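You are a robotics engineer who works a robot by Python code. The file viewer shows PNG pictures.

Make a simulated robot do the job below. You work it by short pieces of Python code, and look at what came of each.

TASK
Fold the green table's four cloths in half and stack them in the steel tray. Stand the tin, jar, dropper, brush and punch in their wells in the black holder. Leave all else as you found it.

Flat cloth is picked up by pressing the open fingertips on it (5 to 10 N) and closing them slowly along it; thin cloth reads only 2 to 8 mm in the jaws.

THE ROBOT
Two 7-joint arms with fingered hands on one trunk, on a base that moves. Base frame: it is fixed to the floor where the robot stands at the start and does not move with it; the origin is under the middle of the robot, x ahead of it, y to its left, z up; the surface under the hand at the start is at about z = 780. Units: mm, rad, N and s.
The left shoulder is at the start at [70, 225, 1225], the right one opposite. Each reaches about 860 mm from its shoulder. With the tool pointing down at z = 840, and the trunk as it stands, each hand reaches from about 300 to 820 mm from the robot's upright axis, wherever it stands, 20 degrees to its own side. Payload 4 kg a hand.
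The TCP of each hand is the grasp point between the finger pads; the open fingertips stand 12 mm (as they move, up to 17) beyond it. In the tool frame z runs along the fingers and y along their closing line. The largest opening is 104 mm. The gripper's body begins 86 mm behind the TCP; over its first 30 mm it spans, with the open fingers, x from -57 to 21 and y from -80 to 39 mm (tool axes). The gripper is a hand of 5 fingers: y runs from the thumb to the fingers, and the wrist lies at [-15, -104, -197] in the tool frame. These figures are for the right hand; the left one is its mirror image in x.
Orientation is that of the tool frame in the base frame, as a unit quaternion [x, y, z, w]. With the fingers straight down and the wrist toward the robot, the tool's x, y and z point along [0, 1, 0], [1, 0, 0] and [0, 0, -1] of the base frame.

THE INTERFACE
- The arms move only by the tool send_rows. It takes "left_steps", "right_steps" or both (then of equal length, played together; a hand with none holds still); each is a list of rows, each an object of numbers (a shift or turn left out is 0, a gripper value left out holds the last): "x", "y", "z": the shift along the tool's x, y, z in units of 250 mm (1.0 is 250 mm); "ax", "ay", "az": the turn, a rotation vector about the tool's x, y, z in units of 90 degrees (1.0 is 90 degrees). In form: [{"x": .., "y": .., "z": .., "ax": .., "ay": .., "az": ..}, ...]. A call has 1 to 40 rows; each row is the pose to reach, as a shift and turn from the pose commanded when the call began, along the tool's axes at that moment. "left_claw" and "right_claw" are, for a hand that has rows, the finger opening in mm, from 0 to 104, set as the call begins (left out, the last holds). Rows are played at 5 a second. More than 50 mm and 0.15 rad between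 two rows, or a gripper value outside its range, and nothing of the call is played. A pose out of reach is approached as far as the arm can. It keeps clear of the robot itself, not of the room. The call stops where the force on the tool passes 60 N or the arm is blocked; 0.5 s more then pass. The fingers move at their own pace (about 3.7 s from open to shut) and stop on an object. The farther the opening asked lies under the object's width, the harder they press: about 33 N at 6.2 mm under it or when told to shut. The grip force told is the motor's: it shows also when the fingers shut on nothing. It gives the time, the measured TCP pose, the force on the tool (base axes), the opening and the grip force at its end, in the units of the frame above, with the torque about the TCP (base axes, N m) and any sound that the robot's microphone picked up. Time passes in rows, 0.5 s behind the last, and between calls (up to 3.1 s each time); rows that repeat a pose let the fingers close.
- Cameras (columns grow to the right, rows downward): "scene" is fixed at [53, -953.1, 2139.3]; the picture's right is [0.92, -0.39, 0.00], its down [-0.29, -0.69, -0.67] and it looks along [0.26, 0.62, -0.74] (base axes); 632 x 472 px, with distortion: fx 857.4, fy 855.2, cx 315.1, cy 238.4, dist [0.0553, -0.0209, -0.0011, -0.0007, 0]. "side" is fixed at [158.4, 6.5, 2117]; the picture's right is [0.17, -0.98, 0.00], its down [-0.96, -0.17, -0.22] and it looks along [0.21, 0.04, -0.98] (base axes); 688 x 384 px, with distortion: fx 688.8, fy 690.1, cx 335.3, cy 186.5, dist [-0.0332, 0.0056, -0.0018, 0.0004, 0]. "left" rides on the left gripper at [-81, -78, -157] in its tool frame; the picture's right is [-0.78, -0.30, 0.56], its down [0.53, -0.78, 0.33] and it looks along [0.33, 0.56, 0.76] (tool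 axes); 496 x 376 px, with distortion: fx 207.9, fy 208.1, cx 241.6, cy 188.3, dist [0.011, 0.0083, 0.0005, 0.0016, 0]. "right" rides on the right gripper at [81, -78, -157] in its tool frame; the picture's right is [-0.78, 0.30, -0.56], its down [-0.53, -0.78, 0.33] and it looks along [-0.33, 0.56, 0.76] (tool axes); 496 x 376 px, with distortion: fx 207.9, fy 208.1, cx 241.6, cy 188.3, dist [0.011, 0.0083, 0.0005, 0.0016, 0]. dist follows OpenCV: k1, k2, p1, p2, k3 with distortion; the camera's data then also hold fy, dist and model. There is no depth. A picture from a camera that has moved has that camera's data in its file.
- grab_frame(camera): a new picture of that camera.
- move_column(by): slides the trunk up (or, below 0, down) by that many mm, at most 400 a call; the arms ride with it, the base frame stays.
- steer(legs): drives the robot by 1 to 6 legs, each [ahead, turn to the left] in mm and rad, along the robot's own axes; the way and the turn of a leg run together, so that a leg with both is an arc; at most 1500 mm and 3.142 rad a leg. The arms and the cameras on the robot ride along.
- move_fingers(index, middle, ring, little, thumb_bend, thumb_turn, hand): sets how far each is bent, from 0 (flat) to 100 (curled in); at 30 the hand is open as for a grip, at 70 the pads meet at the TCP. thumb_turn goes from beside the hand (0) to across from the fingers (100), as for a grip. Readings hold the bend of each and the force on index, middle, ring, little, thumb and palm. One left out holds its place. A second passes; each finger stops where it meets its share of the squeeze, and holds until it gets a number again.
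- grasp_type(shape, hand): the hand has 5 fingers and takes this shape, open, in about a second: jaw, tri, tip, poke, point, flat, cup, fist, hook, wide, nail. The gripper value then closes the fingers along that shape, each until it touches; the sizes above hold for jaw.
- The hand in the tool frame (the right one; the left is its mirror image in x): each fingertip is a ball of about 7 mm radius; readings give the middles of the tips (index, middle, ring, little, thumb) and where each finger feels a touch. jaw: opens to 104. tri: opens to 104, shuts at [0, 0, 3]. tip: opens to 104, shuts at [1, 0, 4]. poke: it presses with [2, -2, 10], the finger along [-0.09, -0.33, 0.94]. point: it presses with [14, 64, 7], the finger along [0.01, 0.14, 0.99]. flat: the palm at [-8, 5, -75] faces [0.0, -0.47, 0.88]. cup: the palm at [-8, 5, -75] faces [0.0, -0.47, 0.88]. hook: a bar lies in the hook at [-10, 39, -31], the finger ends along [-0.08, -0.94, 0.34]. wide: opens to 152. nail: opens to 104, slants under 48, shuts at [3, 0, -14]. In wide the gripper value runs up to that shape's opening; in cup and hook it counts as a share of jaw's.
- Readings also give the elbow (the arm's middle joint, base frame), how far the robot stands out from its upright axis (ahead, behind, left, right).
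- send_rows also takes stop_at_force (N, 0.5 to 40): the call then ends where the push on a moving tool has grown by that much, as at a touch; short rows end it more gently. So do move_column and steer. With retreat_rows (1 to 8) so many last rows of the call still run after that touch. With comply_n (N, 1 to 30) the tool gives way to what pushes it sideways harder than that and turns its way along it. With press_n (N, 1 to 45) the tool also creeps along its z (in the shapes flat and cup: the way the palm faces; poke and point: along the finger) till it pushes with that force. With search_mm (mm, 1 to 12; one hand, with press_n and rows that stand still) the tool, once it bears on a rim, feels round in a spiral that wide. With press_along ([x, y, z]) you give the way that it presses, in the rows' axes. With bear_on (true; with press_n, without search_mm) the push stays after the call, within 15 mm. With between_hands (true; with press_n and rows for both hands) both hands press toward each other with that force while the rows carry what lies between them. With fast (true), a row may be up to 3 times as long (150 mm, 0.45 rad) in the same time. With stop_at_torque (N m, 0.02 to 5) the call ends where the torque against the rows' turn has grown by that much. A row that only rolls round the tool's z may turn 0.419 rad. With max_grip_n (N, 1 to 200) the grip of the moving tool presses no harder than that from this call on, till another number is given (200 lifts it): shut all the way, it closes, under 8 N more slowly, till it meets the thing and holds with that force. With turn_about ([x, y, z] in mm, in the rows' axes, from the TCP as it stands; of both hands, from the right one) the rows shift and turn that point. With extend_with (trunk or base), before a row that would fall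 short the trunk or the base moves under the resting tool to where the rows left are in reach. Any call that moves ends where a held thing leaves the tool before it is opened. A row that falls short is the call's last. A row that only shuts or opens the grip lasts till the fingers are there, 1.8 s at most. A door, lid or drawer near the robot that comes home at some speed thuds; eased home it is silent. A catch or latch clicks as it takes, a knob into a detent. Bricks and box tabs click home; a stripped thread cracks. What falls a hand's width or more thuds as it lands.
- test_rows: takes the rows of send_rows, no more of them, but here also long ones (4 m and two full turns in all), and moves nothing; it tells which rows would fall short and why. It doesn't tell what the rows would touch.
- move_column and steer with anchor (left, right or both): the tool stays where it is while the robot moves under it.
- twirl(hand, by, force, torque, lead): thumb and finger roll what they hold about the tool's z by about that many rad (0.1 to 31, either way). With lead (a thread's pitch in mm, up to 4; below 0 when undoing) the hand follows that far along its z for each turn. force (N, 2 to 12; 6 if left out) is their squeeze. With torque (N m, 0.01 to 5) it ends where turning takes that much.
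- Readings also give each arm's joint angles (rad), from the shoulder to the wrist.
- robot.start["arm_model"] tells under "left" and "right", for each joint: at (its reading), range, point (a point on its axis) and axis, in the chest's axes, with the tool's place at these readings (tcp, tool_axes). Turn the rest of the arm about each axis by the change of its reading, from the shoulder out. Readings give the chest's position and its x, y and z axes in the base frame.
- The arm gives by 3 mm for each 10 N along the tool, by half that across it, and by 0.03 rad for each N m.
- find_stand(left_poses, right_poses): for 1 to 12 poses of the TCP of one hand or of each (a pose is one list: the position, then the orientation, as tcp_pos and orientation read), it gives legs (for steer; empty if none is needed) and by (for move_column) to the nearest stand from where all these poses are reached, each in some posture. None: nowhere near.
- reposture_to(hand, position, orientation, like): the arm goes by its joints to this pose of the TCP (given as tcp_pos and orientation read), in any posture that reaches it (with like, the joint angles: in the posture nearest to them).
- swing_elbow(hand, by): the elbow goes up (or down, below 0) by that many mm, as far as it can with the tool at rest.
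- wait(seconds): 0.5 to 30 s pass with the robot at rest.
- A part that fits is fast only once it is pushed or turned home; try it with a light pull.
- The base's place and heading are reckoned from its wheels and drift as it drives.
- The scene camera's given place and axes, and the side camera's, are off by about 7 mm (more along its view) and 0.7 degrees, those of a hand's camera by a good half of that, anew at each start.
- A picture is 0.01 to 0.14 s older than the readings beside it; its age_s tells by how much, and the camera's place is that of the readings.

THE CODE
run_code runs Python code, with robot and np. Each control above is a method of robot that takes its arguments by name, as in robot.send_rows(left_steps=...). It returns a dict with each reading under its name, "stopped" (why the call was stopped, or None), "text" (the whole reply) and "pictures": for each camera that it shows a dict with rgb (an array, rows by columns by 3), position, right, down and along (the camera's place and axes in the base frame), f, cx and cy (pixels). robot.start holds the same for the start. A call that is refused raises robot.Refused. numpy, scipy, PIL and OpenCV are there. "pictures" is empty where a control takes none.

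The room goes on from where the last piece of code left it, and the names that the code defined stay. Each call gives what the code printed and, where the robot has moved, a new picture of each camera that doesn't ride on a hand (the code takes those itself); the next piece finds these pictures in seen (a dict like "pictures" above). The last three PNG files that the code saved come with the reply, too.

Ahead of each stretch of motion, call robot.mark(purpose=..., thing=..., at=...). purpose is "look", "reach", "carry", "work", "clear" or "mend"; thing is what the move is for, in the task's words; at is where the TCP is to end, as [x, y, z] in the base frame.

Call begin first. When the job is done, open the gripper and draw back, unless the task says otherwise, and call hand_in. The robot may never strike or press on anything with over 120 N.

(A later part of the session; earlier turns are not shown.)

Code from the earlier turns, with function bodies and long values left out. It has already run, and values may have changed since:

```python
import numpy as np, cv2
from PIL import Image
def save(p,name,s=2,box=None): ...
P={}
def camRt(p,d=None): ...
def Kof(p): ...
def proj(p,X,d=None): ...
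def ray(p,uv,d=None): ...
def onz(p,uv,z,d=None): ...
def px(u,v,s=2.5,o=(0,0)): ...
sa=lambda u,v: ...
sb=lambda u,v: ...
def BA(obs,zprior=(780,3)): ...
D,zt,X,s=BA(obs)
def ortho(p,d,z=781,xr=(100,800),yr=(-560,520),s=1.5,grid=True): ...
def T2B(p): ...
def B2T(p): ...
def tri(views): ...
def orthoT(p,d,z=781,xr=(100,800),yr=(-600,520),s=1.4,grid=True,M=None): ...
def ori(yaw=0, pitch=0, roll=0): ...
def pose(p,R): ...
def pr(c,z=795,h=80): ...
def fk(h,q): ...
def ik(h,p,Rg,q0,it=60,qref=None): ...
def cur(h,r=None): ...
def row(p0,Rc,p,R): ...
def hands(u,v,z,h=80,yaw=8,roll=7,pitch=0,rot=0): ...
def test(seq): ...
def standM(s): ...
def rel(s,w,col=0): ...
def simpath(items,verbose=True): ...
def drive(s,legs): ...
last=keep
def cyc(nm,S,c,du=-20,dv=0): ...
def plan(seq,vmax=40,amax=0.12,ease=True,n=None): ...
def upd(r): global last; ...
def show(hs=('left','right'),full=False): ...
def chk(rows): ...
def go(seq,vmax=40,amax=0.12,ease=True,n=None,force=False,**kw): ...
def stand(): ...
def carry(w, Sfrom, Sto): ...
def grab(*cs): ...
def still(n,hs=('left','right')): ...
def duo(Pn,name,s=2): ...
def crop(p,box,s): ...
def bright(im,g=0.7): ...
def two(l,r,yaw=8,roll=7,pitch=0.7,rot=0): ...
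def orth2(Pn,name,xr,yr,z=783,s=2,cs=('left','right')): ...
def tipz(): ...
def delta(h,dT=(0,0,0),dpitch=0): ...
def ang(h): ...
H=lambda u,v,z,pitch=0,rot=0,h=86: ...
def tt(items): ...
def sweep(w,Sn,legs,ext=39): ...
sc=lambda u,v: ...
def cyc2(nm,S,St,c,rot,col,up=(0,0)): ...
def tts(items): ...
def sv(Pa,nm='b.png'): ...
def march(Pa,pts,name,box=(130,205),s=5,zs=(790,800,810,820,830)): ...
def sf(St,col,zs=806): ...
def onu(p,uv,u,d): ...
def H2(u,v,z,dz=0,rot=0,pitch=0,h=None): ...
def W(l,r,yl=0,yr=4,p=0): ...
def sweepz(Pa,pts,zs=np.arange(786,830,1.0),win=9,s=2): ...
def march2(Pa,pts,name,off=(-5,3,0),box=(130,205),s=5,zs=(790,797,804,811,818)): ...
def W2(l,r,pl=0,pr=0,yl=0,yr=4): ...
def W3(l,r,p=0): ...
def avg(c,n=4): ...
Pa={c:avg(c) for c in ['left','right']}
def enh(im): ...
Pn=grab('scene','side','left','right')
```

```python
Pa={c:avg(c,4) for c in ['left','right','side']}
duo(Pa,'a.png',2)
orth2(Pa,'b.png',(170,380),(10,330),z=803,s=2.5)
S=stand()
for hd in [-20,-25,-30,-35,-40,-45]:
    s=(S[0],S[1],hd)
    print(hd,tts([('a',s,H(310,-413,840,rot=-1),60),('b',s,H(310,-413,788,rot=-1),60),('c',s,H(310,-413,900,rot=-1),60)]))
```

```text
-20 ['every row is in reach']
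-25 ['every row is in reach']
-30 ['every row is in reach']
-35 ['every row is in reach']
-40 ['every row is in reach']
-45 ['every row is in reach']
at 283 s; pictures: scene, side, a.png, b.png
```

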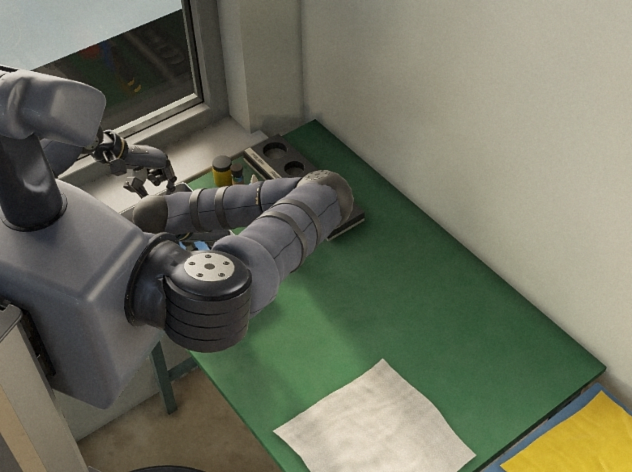

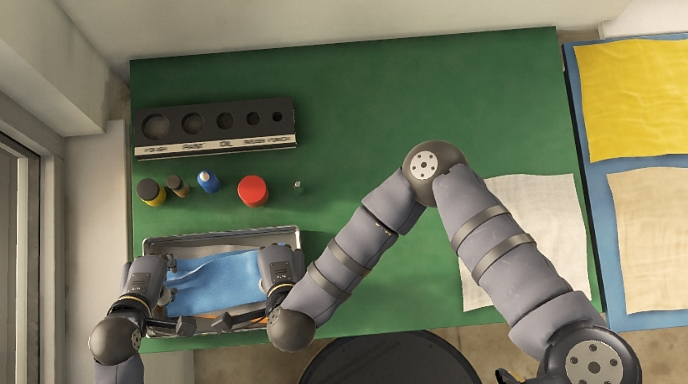

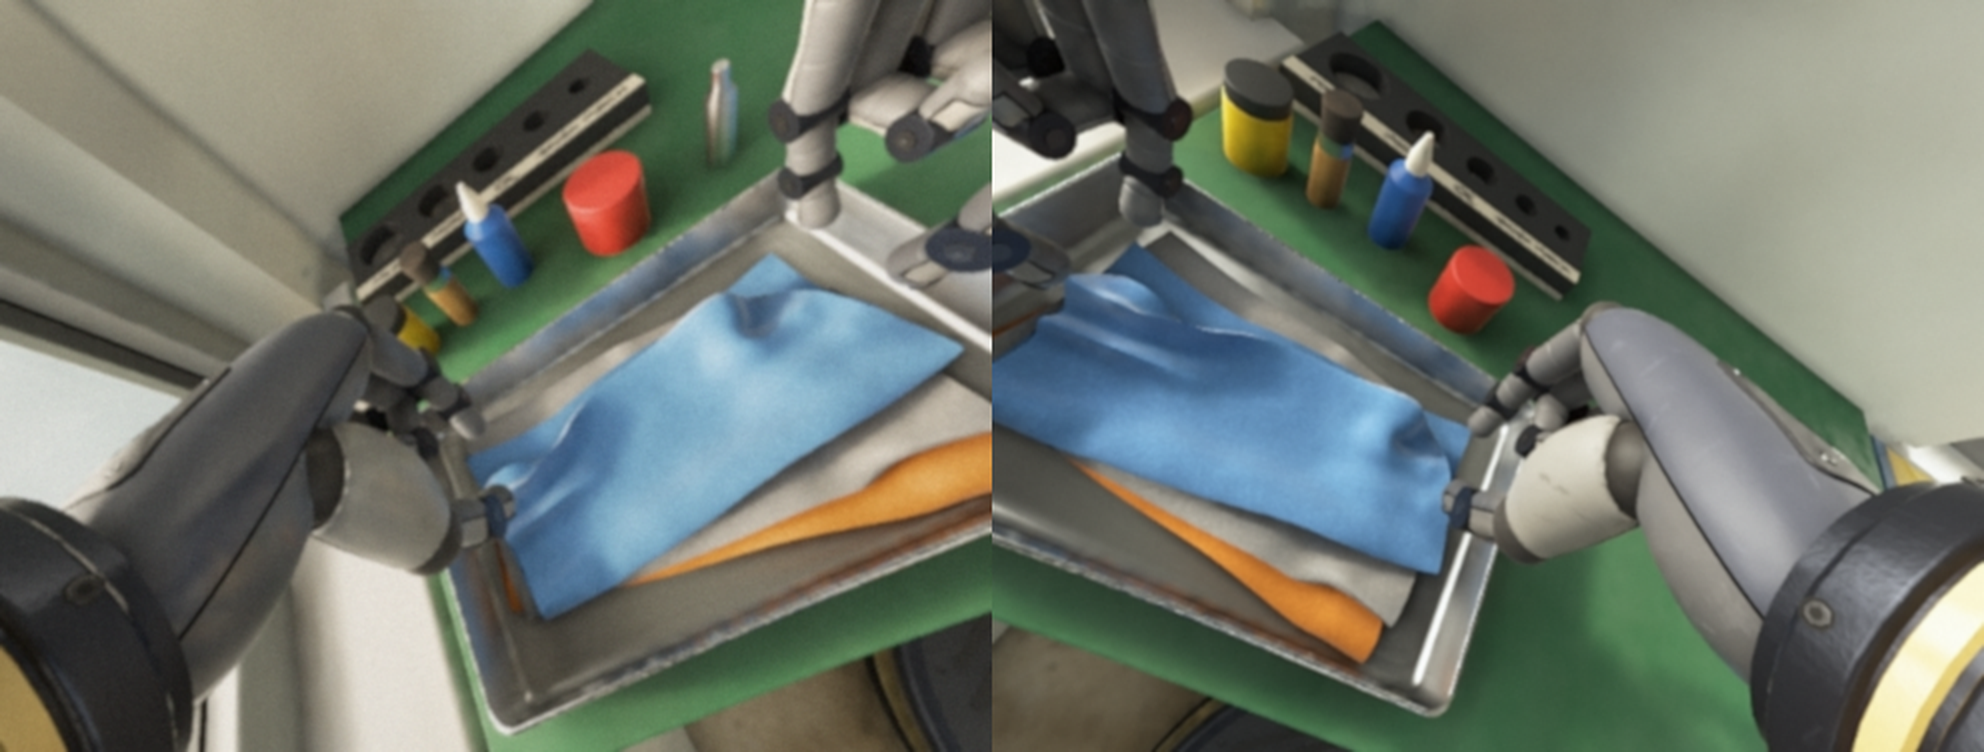

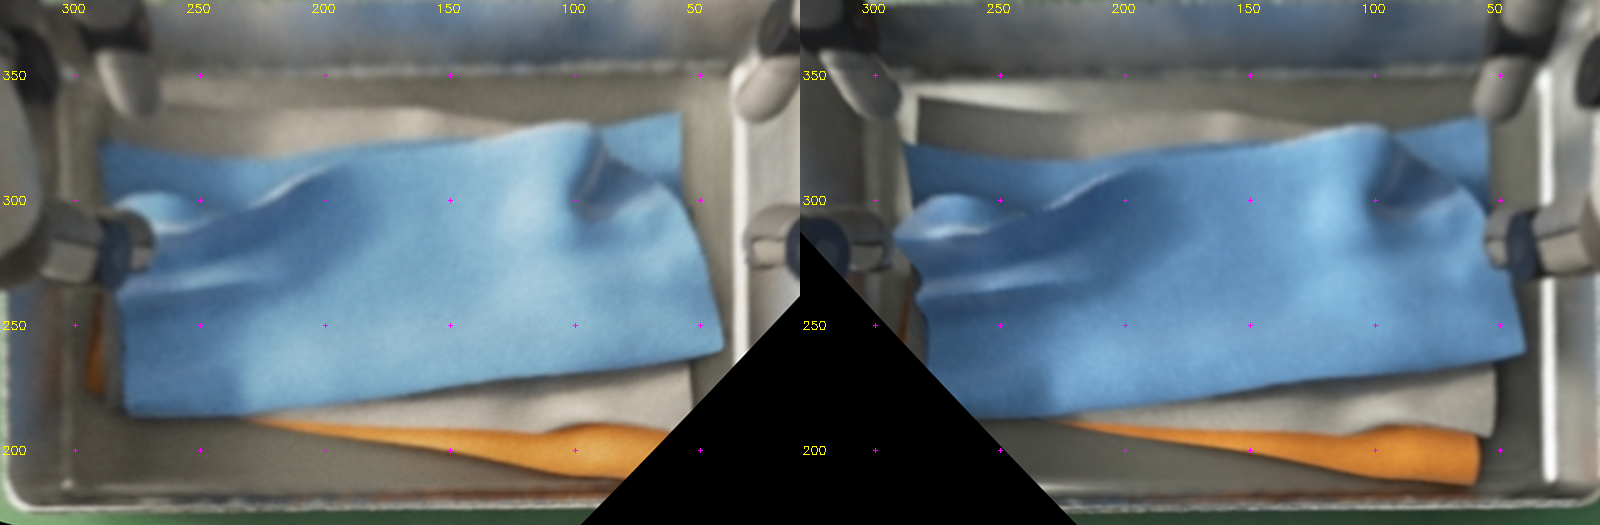

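```python
Pa={c:avg(c,10) for c in ['left','right','side']}
a=crop(Pa['left'],(335,110,495,210),6); b=crop(Pa['right'],(150,170,260,270),6)
Image.fromarray(np.hstack([a,b])).save('a.png')
Image.fromarray(orthoT(P['side'],D['side'],z=782,xr=(130,760),yr=(-580,380),s=1.4)).save('b.png')
```

```text
at 283 s; pictures: a.png, b.png
```

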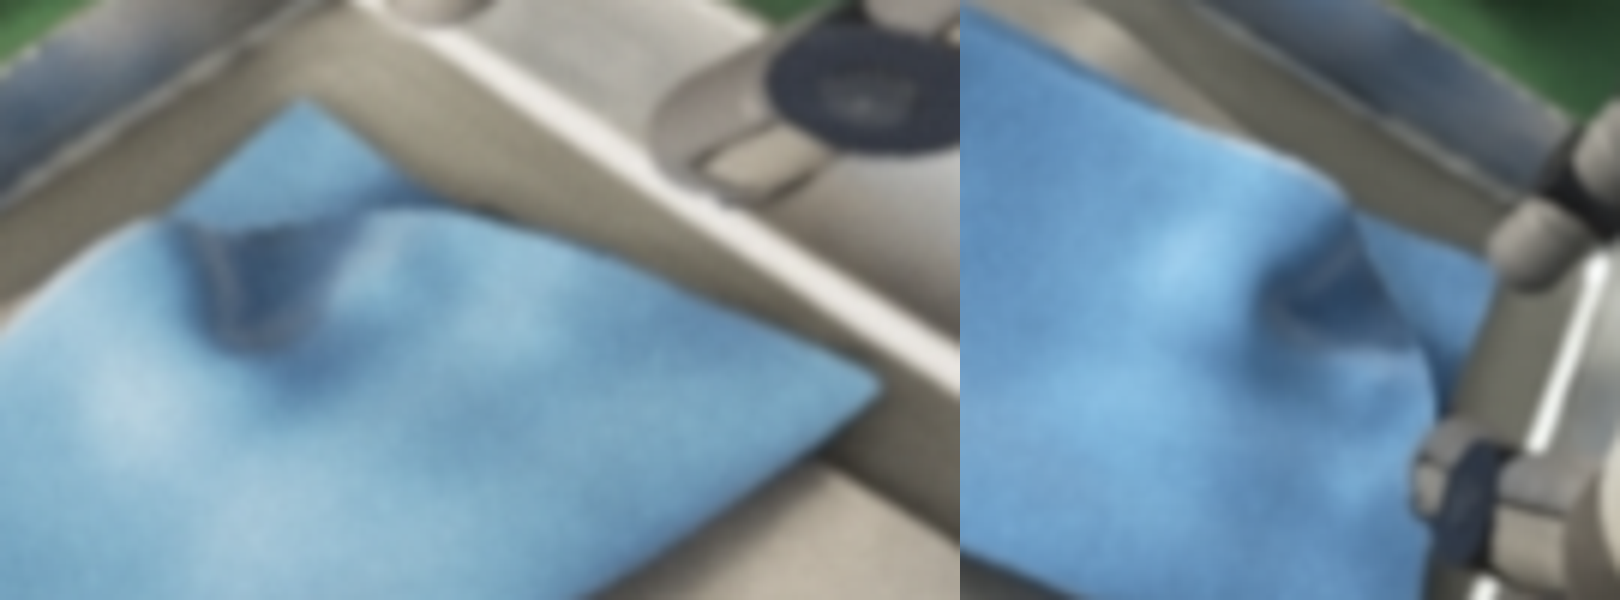

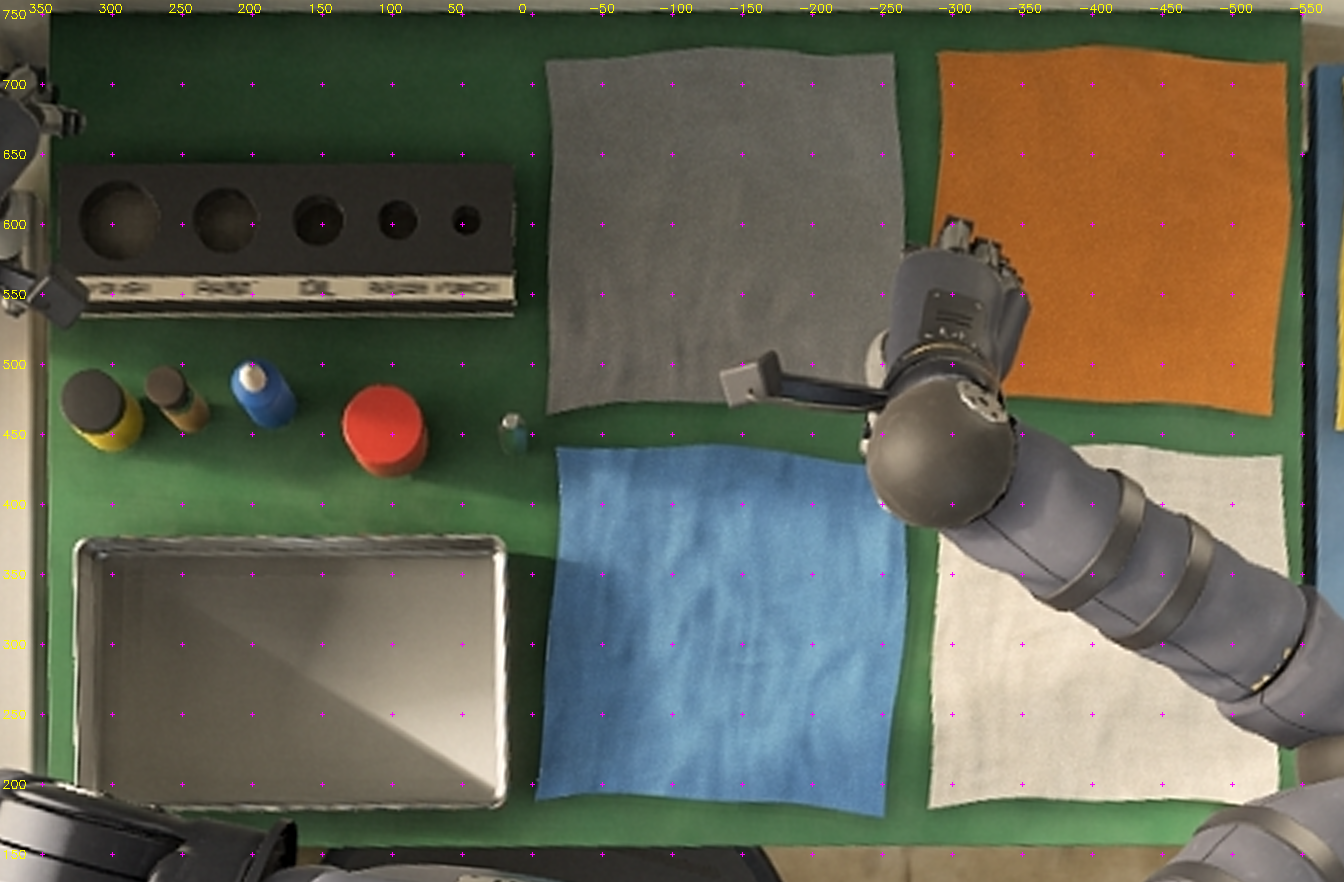

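```python
S=stand()
for hd in [-20,-25,-30,-35]:
    s=(S[0],S[1],hd);St=(S[0],S[1],27)
    print(hd)
    simpath([('hover',s,H(310,-413,840,rot=-1),60),('press',s,H(310,-413,786,rot=-1),60),('lift',s,H(310,-413,930,rot=-1),60),('over',St,H(365,170,1005),60),('lay',St,H(240,170,825,pitch=15),60)])
print([ (j['range']) for j in robot.start['arm_model']['right']['joints']] if 'joints' in robot.start['arm_model']['right'] else robot.start['arm_model']['right'].keys())
Pa={c:avg(c,6) for c in ['scene','side']}
Image.fromarray(np.hstack([orthoT(Pa[k],D[k],z=782,xr=(150,470),yr=(-570,-250),s=2.4) for k in ['scene','side']])).save('a.png')
```

```text
-20
hover      | l e0 elb[ 54. -23. 958.] q[-0.  -0.1 -0.7  1.8 -0.6 -1.4  1. ] | r e0 elb[  23. -697. 1232.] q[ 1.4  0.9 -2.2  1.8 -2.8  0.5 -1.7]
press      | l e0 elb[ 52. -14. 957.] q[-0.  -0.1 -0.7  1.7 -0.6 -1.3  1. ] | r e0 elb[  12. -686. 1175.] q[ 1.1  0.9 -1.9  1.7 -2.8  0.4 -1.8]
lift       | l e0 elb[ 67. -55. 965.] q[ 0.1 -0.2 -0.7  2.  -0.6 -1.7  0.8] | r e0 elb[ -12. -712. 1266.] q[ 1.5  1.  -2.1  2.  -2.4  0.6 -2. ]
over       | l e0 elb[  17.  224. 1025.] q[ 0.6  0.2 -0.1  1.7  0.6 -1.6 -0.2] | r e0 elb[ 397. -237. 1243.] q[ 1.4  0.3 -1.7  1.9 -2.4  1.6 -1. ]
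lay        | l e0 elb[-178.  148.  967.] q[-0.1  0.3  0.1  1.8  0.9 -1.  -0.7] | r e0 elb[ 303. -149. 1115.] q[ 1.1 -0.1 -2.1  1.6 -2.8  1.8 -0.6]
-25
hover      | l e0 elb[ 61. -20. 956.] q[-0.  -0.1 -0.6  1.9 -0.6 -1.4  1. ] | r e0 elb[  13. -690. 1228.] q[ 1.4  0.8 -2.2  1.8 -2.7  0.5 -1.8]
press      | l e0 elb[ 60. -10. 955.] q[-0.1 -0.1 -0.6  1.7 -0.6 -1.3  1.1] | r e0 elb[  17. -677. 1186.] q[ 1.2  0.7 -2.1  1.6 -2.8  0.4 -1.7]
lift       | l e0 elb[ 75. -53. 962.] q[ 0.  -0.2 -0.7  2.1 -0.6 -1.7  0.8] | r e0 elb[   2. -699. 1298.] q[ 1.7  0.8 -2.3  2.  -2.4  0.5 -1.9]
over       | l e0 elb[  16.  226. 1025.] q[ 0.6  0.2 -0.1  1.7  0.6 -1.6 -0.2] | r e0 elb[ 397. -228. 1281.] q[ 1.6  0.2 -1.8  1.9 -2.3  1.5 -1. ]
lay        | l e0 elb[-179.  150.  967.] q[-0.1  0.3  0.1  1.8  0.9 -1.  -0.7] | r e0 elb[ 303. -127. 1142.] q[ 1.2 -0.2 -2.2  1.6 -2.7  1.8 -0.5]
-30
hover      | l e0 elb[ 68. -16. 955.] q[-0.1 -0.  -0.6  1.9 -0.6 -1.4  1. ] | r e0 elb[  33. -670. 1258.] q[ 1.5  0.6 -2.4  1.7 -2.8  0.4 -1.5]
press      | l e0 elb[ 67.  -6. 955.] q[-0.1 -0.  -0.6  1.8 -0.6 -1.3  1.1] | r e0 elb[  22. -664. 1199.] q[ 1.3  0.6 -2.2  1.6 -2.8  0.4 -1.6]
lift       | l e0 elb[ 82. -51. 959.] q[ 0.  -0.1 -0.6  2.1 -0.6 -1.7  0.8] | r e0 elb[  16. -677. 1329.] q[ 1.8  0.6 -2.4  1.9 -2.5  0.4 -1.7]
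over       | l e0 elb[  15.  227. 1026.] q[ 0.6  0.2 -0.1  1.7  0.6 -1.6 -0.2] | r e0 elb[ 391. -216. 1321.] q[ 1.7  0.2 -2.   1.9 -2.2  1.4 -0.9]
lay        | l e0 elb[-180.  152.  968.] q[-0.1  0.3  0.1  1.8  0.9 -1.  -0.7] | r e0 elb[ 297. -103. 1171.] q[ 1.2 -0.3 -2.3  1.6 -2.5  1.7 -0.4]
-35
hover      | l e0 elb[ 76. -12. 955.] q[-0.1 -0.  -0.5  2.  -0.6 -1.4  1. ] | r e0 elb[  23. -658. 1257.] q[ 1.5  0.4 -2.4  1.6 -2.7  0.3 -1.6]
press      | l e0 elb[ 74.  -3. 955.] q[-0.1  0.  -0.5  1.8 -0.6 -1.3  1.1] | r e0 elb[  23. -649. 1207.] q[ 1.4  0.4 -2.3  1.5 -2.8  0.3 -1.6]
lift       | l e0 elb[ 89. -49. 956.] q[-0.  -0.1 -0.5  2.2 -0.6 -1.7  0.9] | r e0 elb[  20. -655. 1346.] q[ 1.8  0.4 -2.5  1.8 -2.5  0.3 -1.6]
over       | l e0 elb[  15.  229. 1026.] q[ 0.6  0.2 -0.2  1.7  0.6 -1.6 -0.2] | r e0 elb[ 382. -205. 1349.] q[ 1.8  0.1 -2.1  1.9 -2.1  1.3 -0.8]
lay        | l e0 elb[-181.  154.  969.] q[-0.1  0.3  0.1  1.8  0.9 -1.  -0.7] | r e0 elb[ 288.  -85. 1192.] q[ 1.3 -0.3 -2.4  1.6 -2.4  1.7 -0.3]
dict_keys(['at', 'range', 'point', 'axis', 'slides', 'tcp', 'tool_axes'])
at 283 s; pictures: a.png
```

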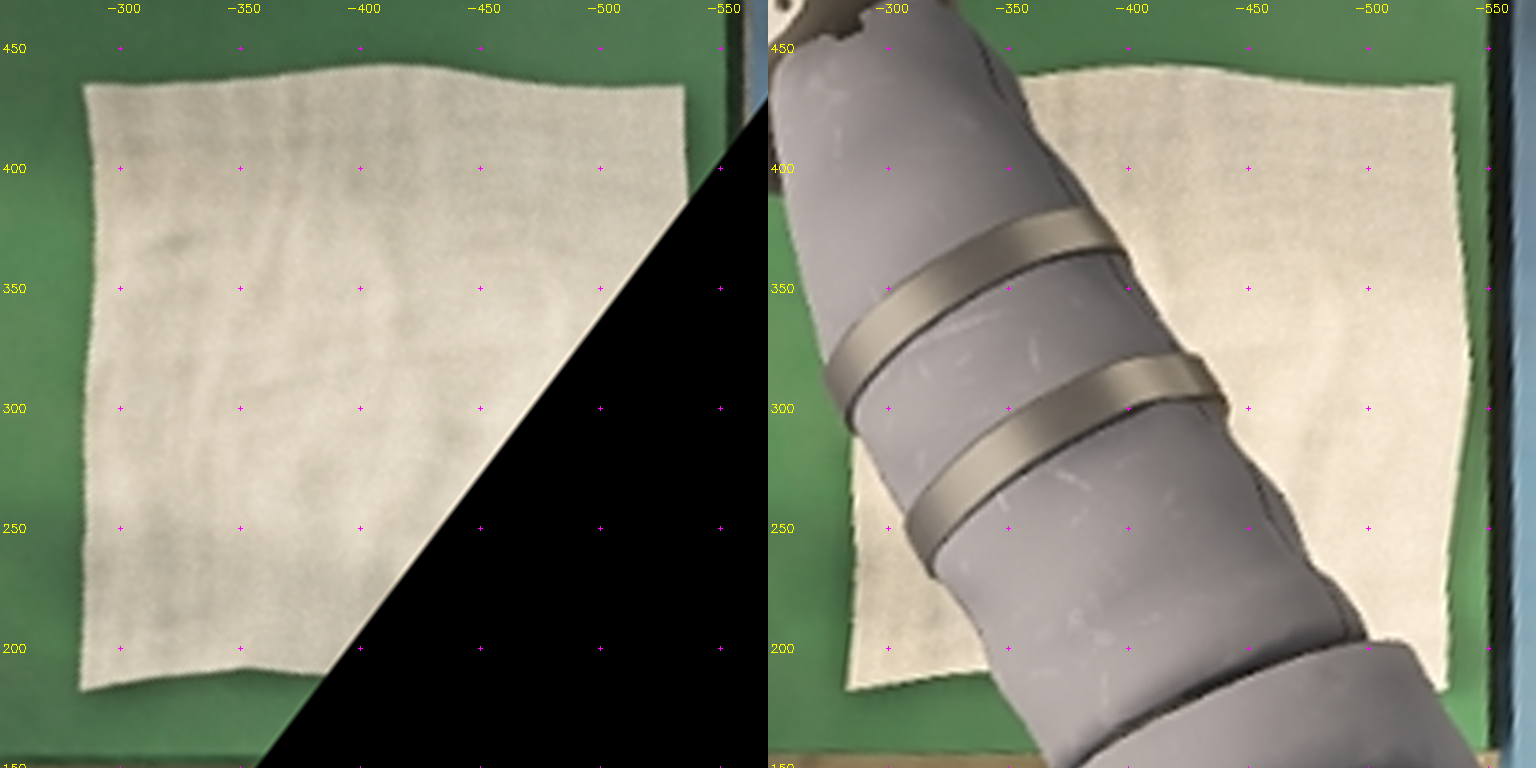

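```python
print(robot.start['arm_model']['right']['range'])
w=H(311,-412,835,pitch=0.2,rot=-0.3)
robot.mark(purpose='reach',thing='white cloth',at=[float(x) for x in H(311,-412,792)['right'][0]])
upd(robot.steer(legs=[[0,float(np.radians(-29-stand()[2]))]]));print(stand());show()
r=go([w],left_claw=46,right_claw=46)
tipz()
Pa={c:avg(c,5) for c in ['left','right','side','scene']}
orth2(Pa,'a.png',(150,470),(-570,-250),z=782,s=2.4)
Image.fromarray(np.hstack([orthoT(Pa[k],D[k],z=803,xr=(160,390),yr=(0,340),s=2.2) for k in ['scene','side']])).save('b.png')
save(Pa['scene'],'c.png',7,(90,170,250,300))
```

```text
[[-1.15192, 2.96706], [-0.40143, 2.56563], [-2.56563, 2.56563], [0.03491, 2.51327], [-2.86234, 2.86234], [-2.00713, 2.00713], [-3.00197, 3.00197]]
(np.float64(-84.23919881388015), np.float64(-160.0148661318553), np.float64(-29.316649098757498))
t 286.7 stopped None base [-39.8, -176.4, -0.249] chest z 1288.8 []
  left T [ 451.2 -238.6  889.9] F [0.7, -0.7, -0.4] gap 26.4 grip 0.1 ff [0.0, 0.0, 0.0, 0.1, 0.0, 0.0] elb [ 248.  113. 1022.] q [0.24, 0.58, -0.35, 1.83, 0.81, -1.19, -0.06]
  right T [ 307.4 -333.7  890.3] F [1.0, 0.3, 0.5] gap 22.8 grip 0.0 ff [0.1, 0.0, 0.1, 0.0, 0.1, 0.0] elb [ 132. -555. 1183.] q [1.27, 0.1, -1.96, 1.84, -2.54, 1.65, -0.74]
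t 289.7 stopped None base [-39.9, -176.4, -0.249] chest z 1288.5 []
  left T [ 311.7 -325.9  835.6] F [0.5, -0.2, 0.8] gap 44.6 grip 0.1 ff [0.1, 0.0, 0.0, 0.0, 0.0, 0.1] elb [125.  11. 960.] q [0.04, 0.12, -0.75, 1.91, -0.45, -1.52, 1.21]
  right T [ 310.4 -498.2  834.5] F [0.8, 0.8, -0.3] gap 43.6 grip 0.0 ff [0.1, 0.1, 0.0, 0.0, 0.0, 0.0] elb [  13. -680. 1228.] q [1.39, 0.63, -2.18, 1.69, -2.67, 0.41, -1.77]
    left index [ 341.  -329.   832.2] thumb [ 280.5 -324.7  832.6]
    right index [ 340.3 -496.1  830.6] thumb [ 279.8 -499.8  832.2]
at 290 s; pictures: scene, side, a.png, b.png, c.png
```

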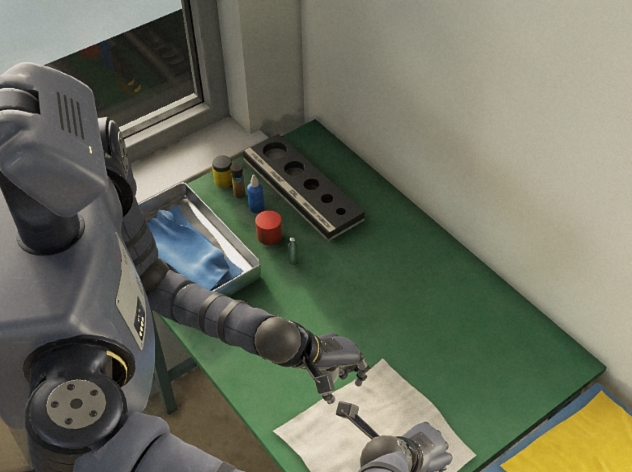

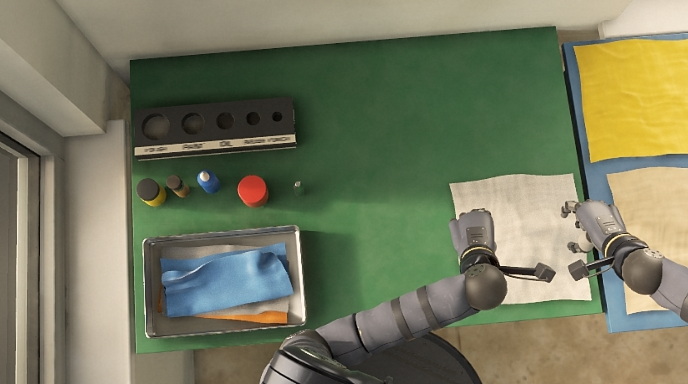

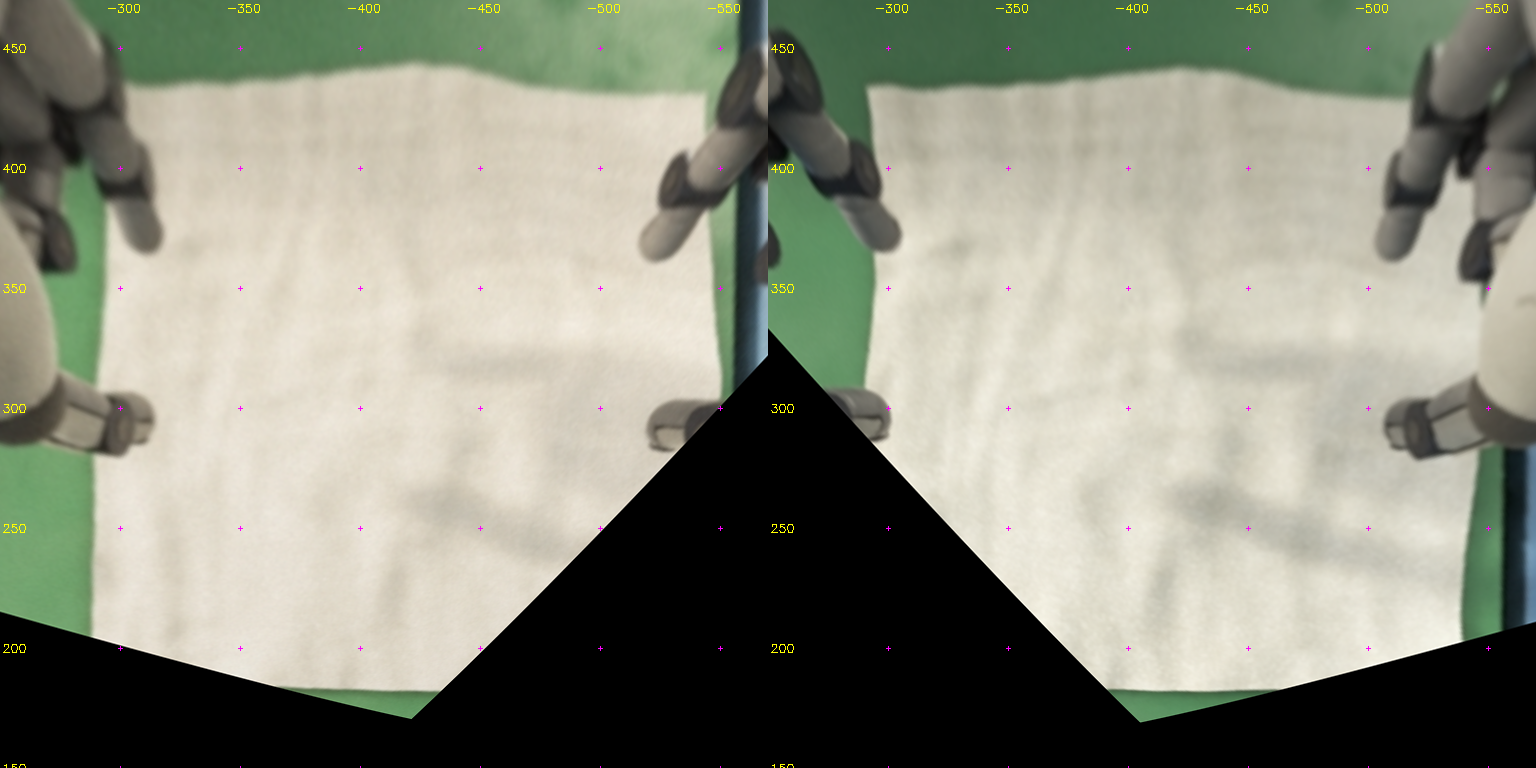

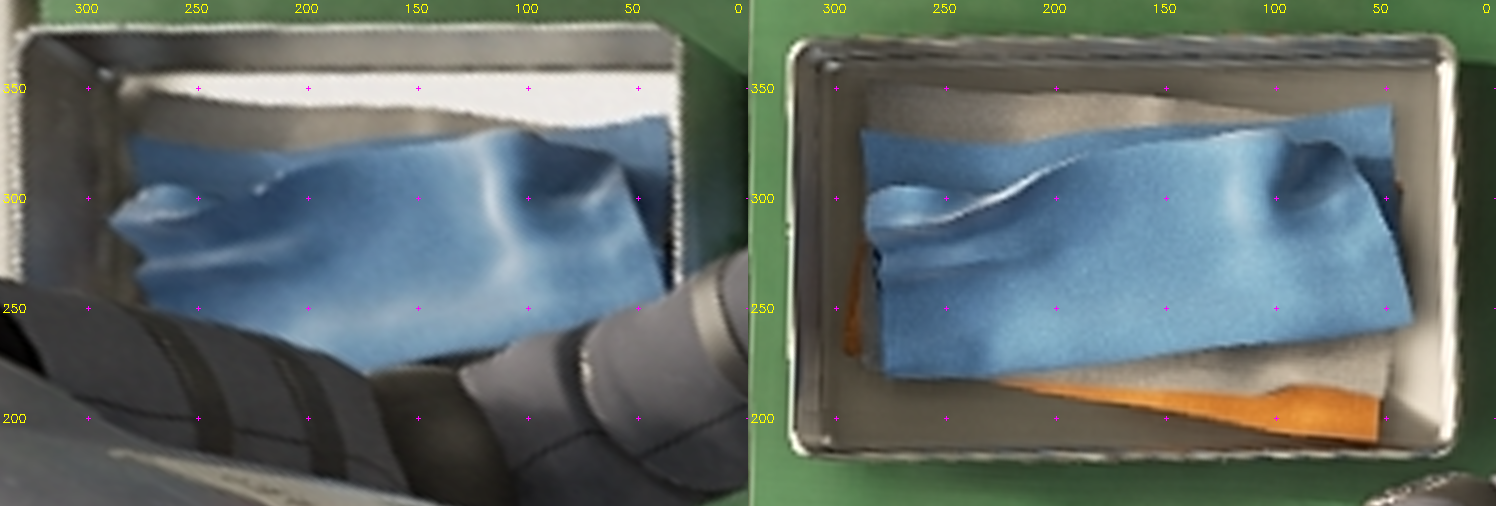

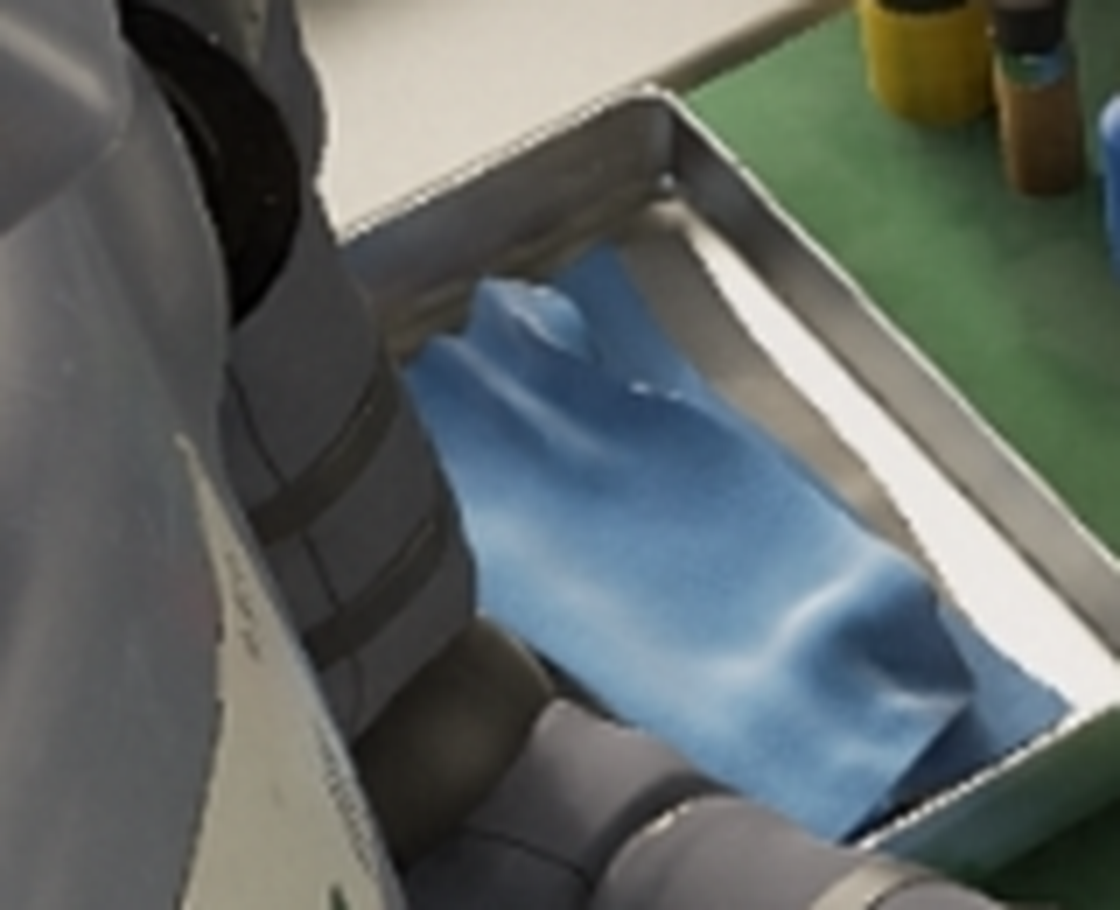

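```python
w=H(308.5,-417.5,795,pitch=0.2,rot=-1)
print(chk(plan([w,H(308.5,-417.5,782,pitch=0.2,rot=-1)])))
robot.mark(purpose='reach',thing='white cloth',at=[float(x) for x in H(308.5,-417.5,792,rot=-1)['right'][0]])
r=go([w],vmax=20)
r=upd(robot.send_rows(**still(6),press_n=13));show();tipz()
Pa={c:avg(c,3) for c in ['left','right']}
duo(Pa,'a.png',1.6)
```

```text
True
t 291.0 stopped None base [-39.8, -176.4, -0.249] chest z 1288.9 []
  left T [ 309.8 -331.5  794.7] F [-0.2, -0.3, 0.8] gap 44.6 grip 0.0 ff [0.1, 0.0, 0.1, 0.1, 0.0, 0.0] elb [138.  17. 963.] q [0.07, 0.16, -0.82, 1.78, -0.43, -1.42, 1.33]
  right T [ 306.9 -503.4  795.9] F [1.3, -1.5, 0.4] gap 43.6 grip 0.0 ff [0.0, 0.1, 0.0, 0.1, 0.1, 0.0] elb [  -2. -675. 1184.] q [1.21, 0.65, -2.04, 1.59, -2.67, 0.4, -1.9]
t 292.7 stopped None base [-39.8, -176.4, -0.249] chest z 1289.0 []
  left T [ 309.6 -332.2  792.3] F [0.7, 1.8, 13.3] gap 45.9 grip 0.0 ff [0.0, 0.0, 0.1, 0.1, 0.1, 0.0] elb [138.  15. 963.] q [0.08, 0.15, -0.82, 1.77, -0.43, -1.41, 1.33]
  right T [ 307.6 -502.7  792.7] F [-0.5, -4.3, 13.6] gap 46.5 grip 0.1 ff [0.0, 0.0, 0.0, 0.0, 0.4, 0.1] elb [   0. -672. 1181.] q [1.2, 0.63, -2.04, 1.57, -2.67, 0.4, -1.91]
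    left index [ 339.4 -334.8  788.2] thumb [ 279.5 -330.5  789.8]
    right index [ 337.6 -501.   788.6] thumb [ 276.  -504.5  789.4]
at 293 s; pictures: scene, side, a.png
```

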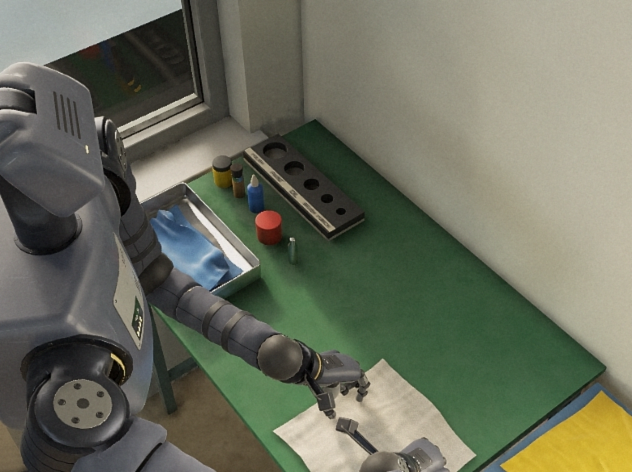

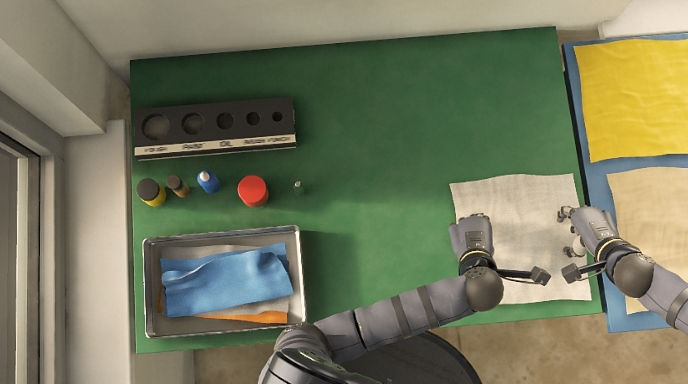

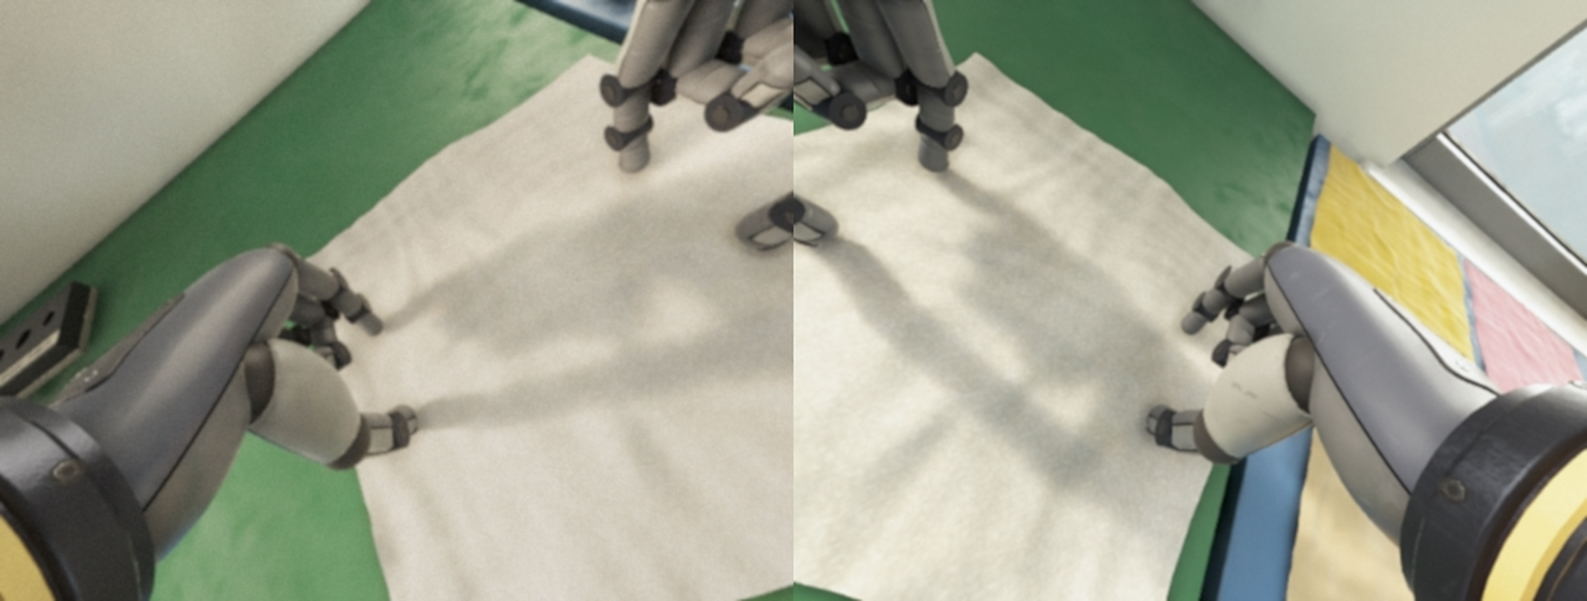

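```python
robot.mark(purpose='work',thing='white cloth',at=[float(x) for x in last['right_tcp_pos']])
r=go([{h:delta(h,(0,0,-1.5)) for h in ['left','right']}],n=6,ease=False,left_claw=20,right_claw=20,max_grip_n=12)
tipz()
Pa={c:avg(c,3) for c in ['left','right']}
duo(Pa,'a.png',1.6)
orth2(Pa,'b.png',(150,470),(-570,-250),z=782,s=2.4)
```

```text
t 294.6 stopped stopped in row 3 (right hand): the held thing left the tool; the commanded pose is now the measured one base [-39.7, -176.4, -0.248] chest z 1289.5 []
  left T [ 308.2 -333.1  790.8] F [-1.0, -0.6, 4.1] gap 13.9 grip 5.5 ff [0.0, 0.1, 0.1, 0.1, 0.0, 0.0] elb [136.  14. 963.] q [0.07, 0.15, -0.82, 1.76, -0.43, -1.41, 1.33]
  right T [ 309.3 -501.8  793.3] F [0.5, -0.6, 6.1] gap 18.5 grip 0.2 ff [0.0, 0.0, 0.1, 0.0, 0.0, 0.0] elb [  -6. -673. 1174.] q [1.17, 0.65, -1.99, 1.57, -2.65, 0.41, -1.97]
    left index [ 315.2 -335.9  789.5] thumb [ 297.2 -332.   789.3]
    right index [ 327.2 -500.4  790.1] thumb [ 291.4 -501.9  790.1]
at 295 s; pictures: scene, side, a.png, b.png
```

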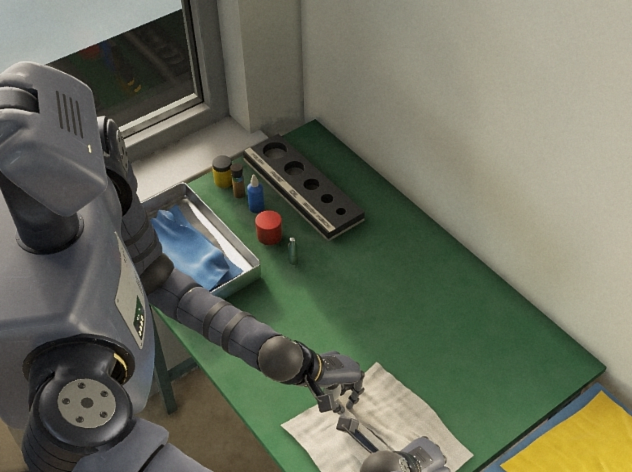

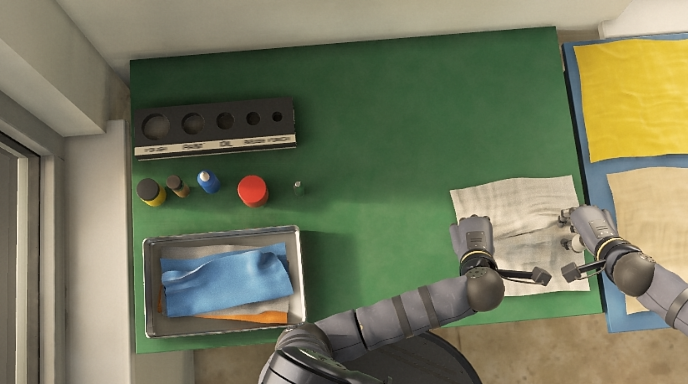

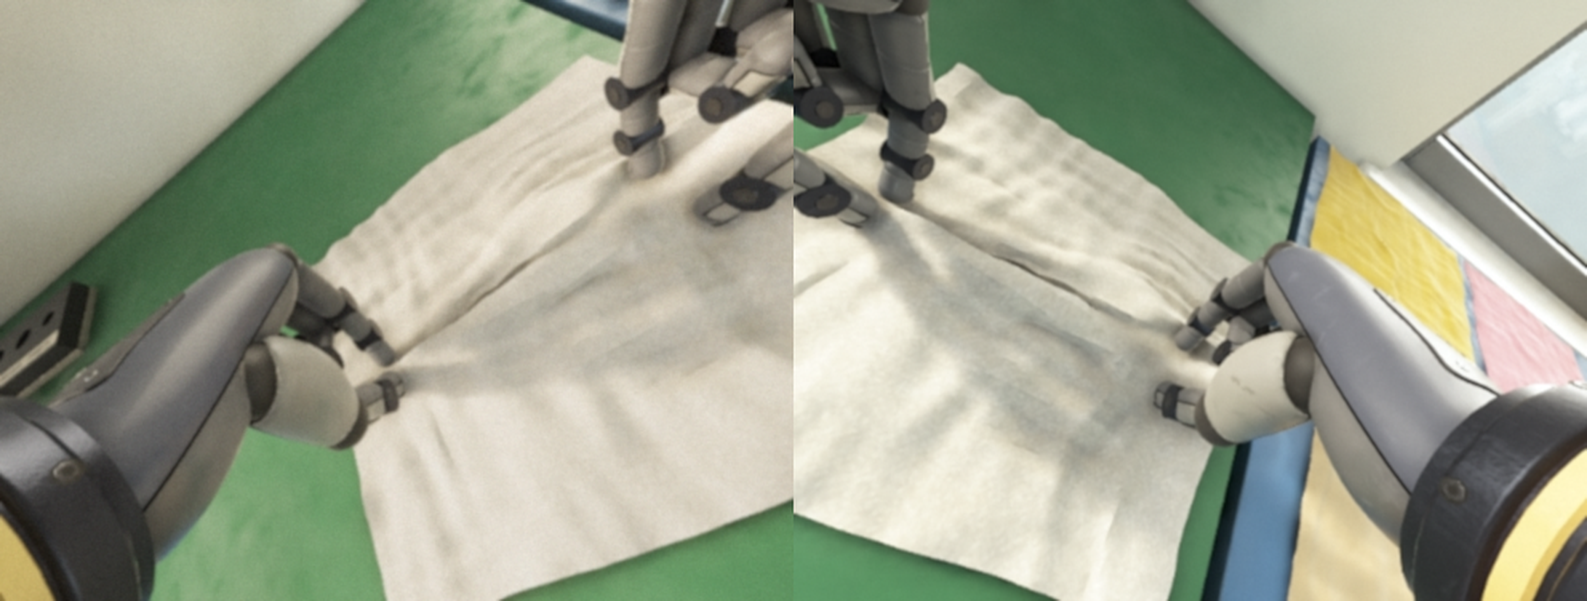

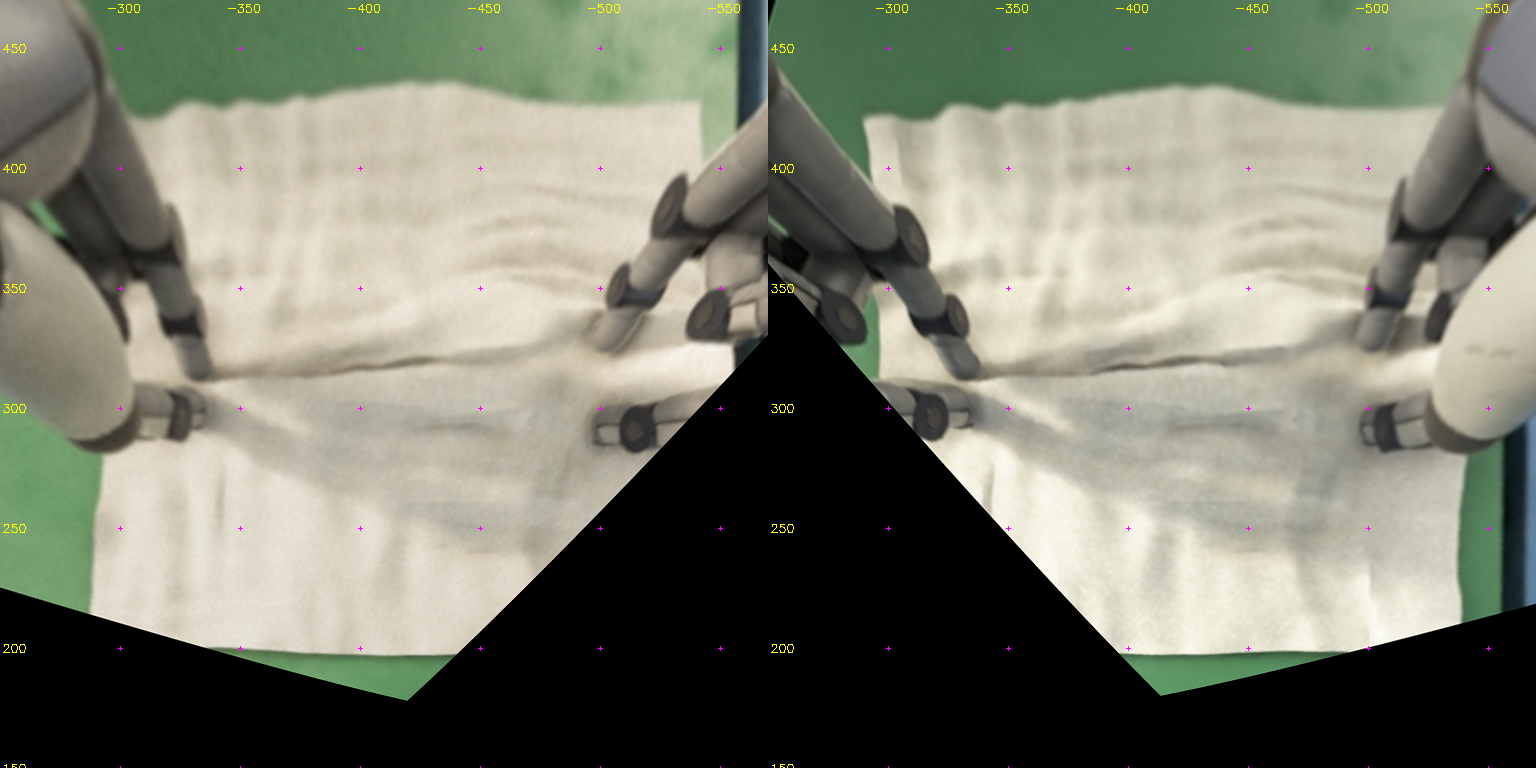

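```python
r=upd(robot.send_rows(**still(7),left_claw=0,right_claw=0,max_grip_n=10,press_n=9));show();tipz()
Pa={c:avg(c,3) for c in ['left','right']}
duo(Pa,'a.png',1.6)
orth2(Pa,'b.png',(150,470),(-570,-250),z=782,s=2.4)
```

```text
t 297.4 stopped None base [-39.9, -176.4, -0.249] chest z 1289.7 []
  left T [ 306.8 -333.6  791.2] F [-2.9, -0.3, 8.8] gap 10.6 grip 10.7 ff [0.0, 0.0, 0.0, 0.0, 0.0, 0.1] elb [136.  14. 963.] q [0.07, 0.15, -0.82, 1.76, -0.43, -1.41, 1.33]
  right T [ 305.7 -501.8  793.6] F [-3.3, -2.1, 9.5] gap 0.0 grip 10.0 ff [0.0, 0.0, 0.1, 0.1, 0.1, 0.1] elb [  -7. -673. 1175.] q [1.17, 0.65, -1.99, 1.58, -2.64, 0.41, -1.97]
    left index [ 312.6 -336.4  789.4] thumb [ 297.4 -332.9  789.1]
    right index [ 305.8 -499.2  791. ] thumb [ 292.9 -501.4  789.4]
at 297 s; pictures: scene, side, a.png, b.png
```

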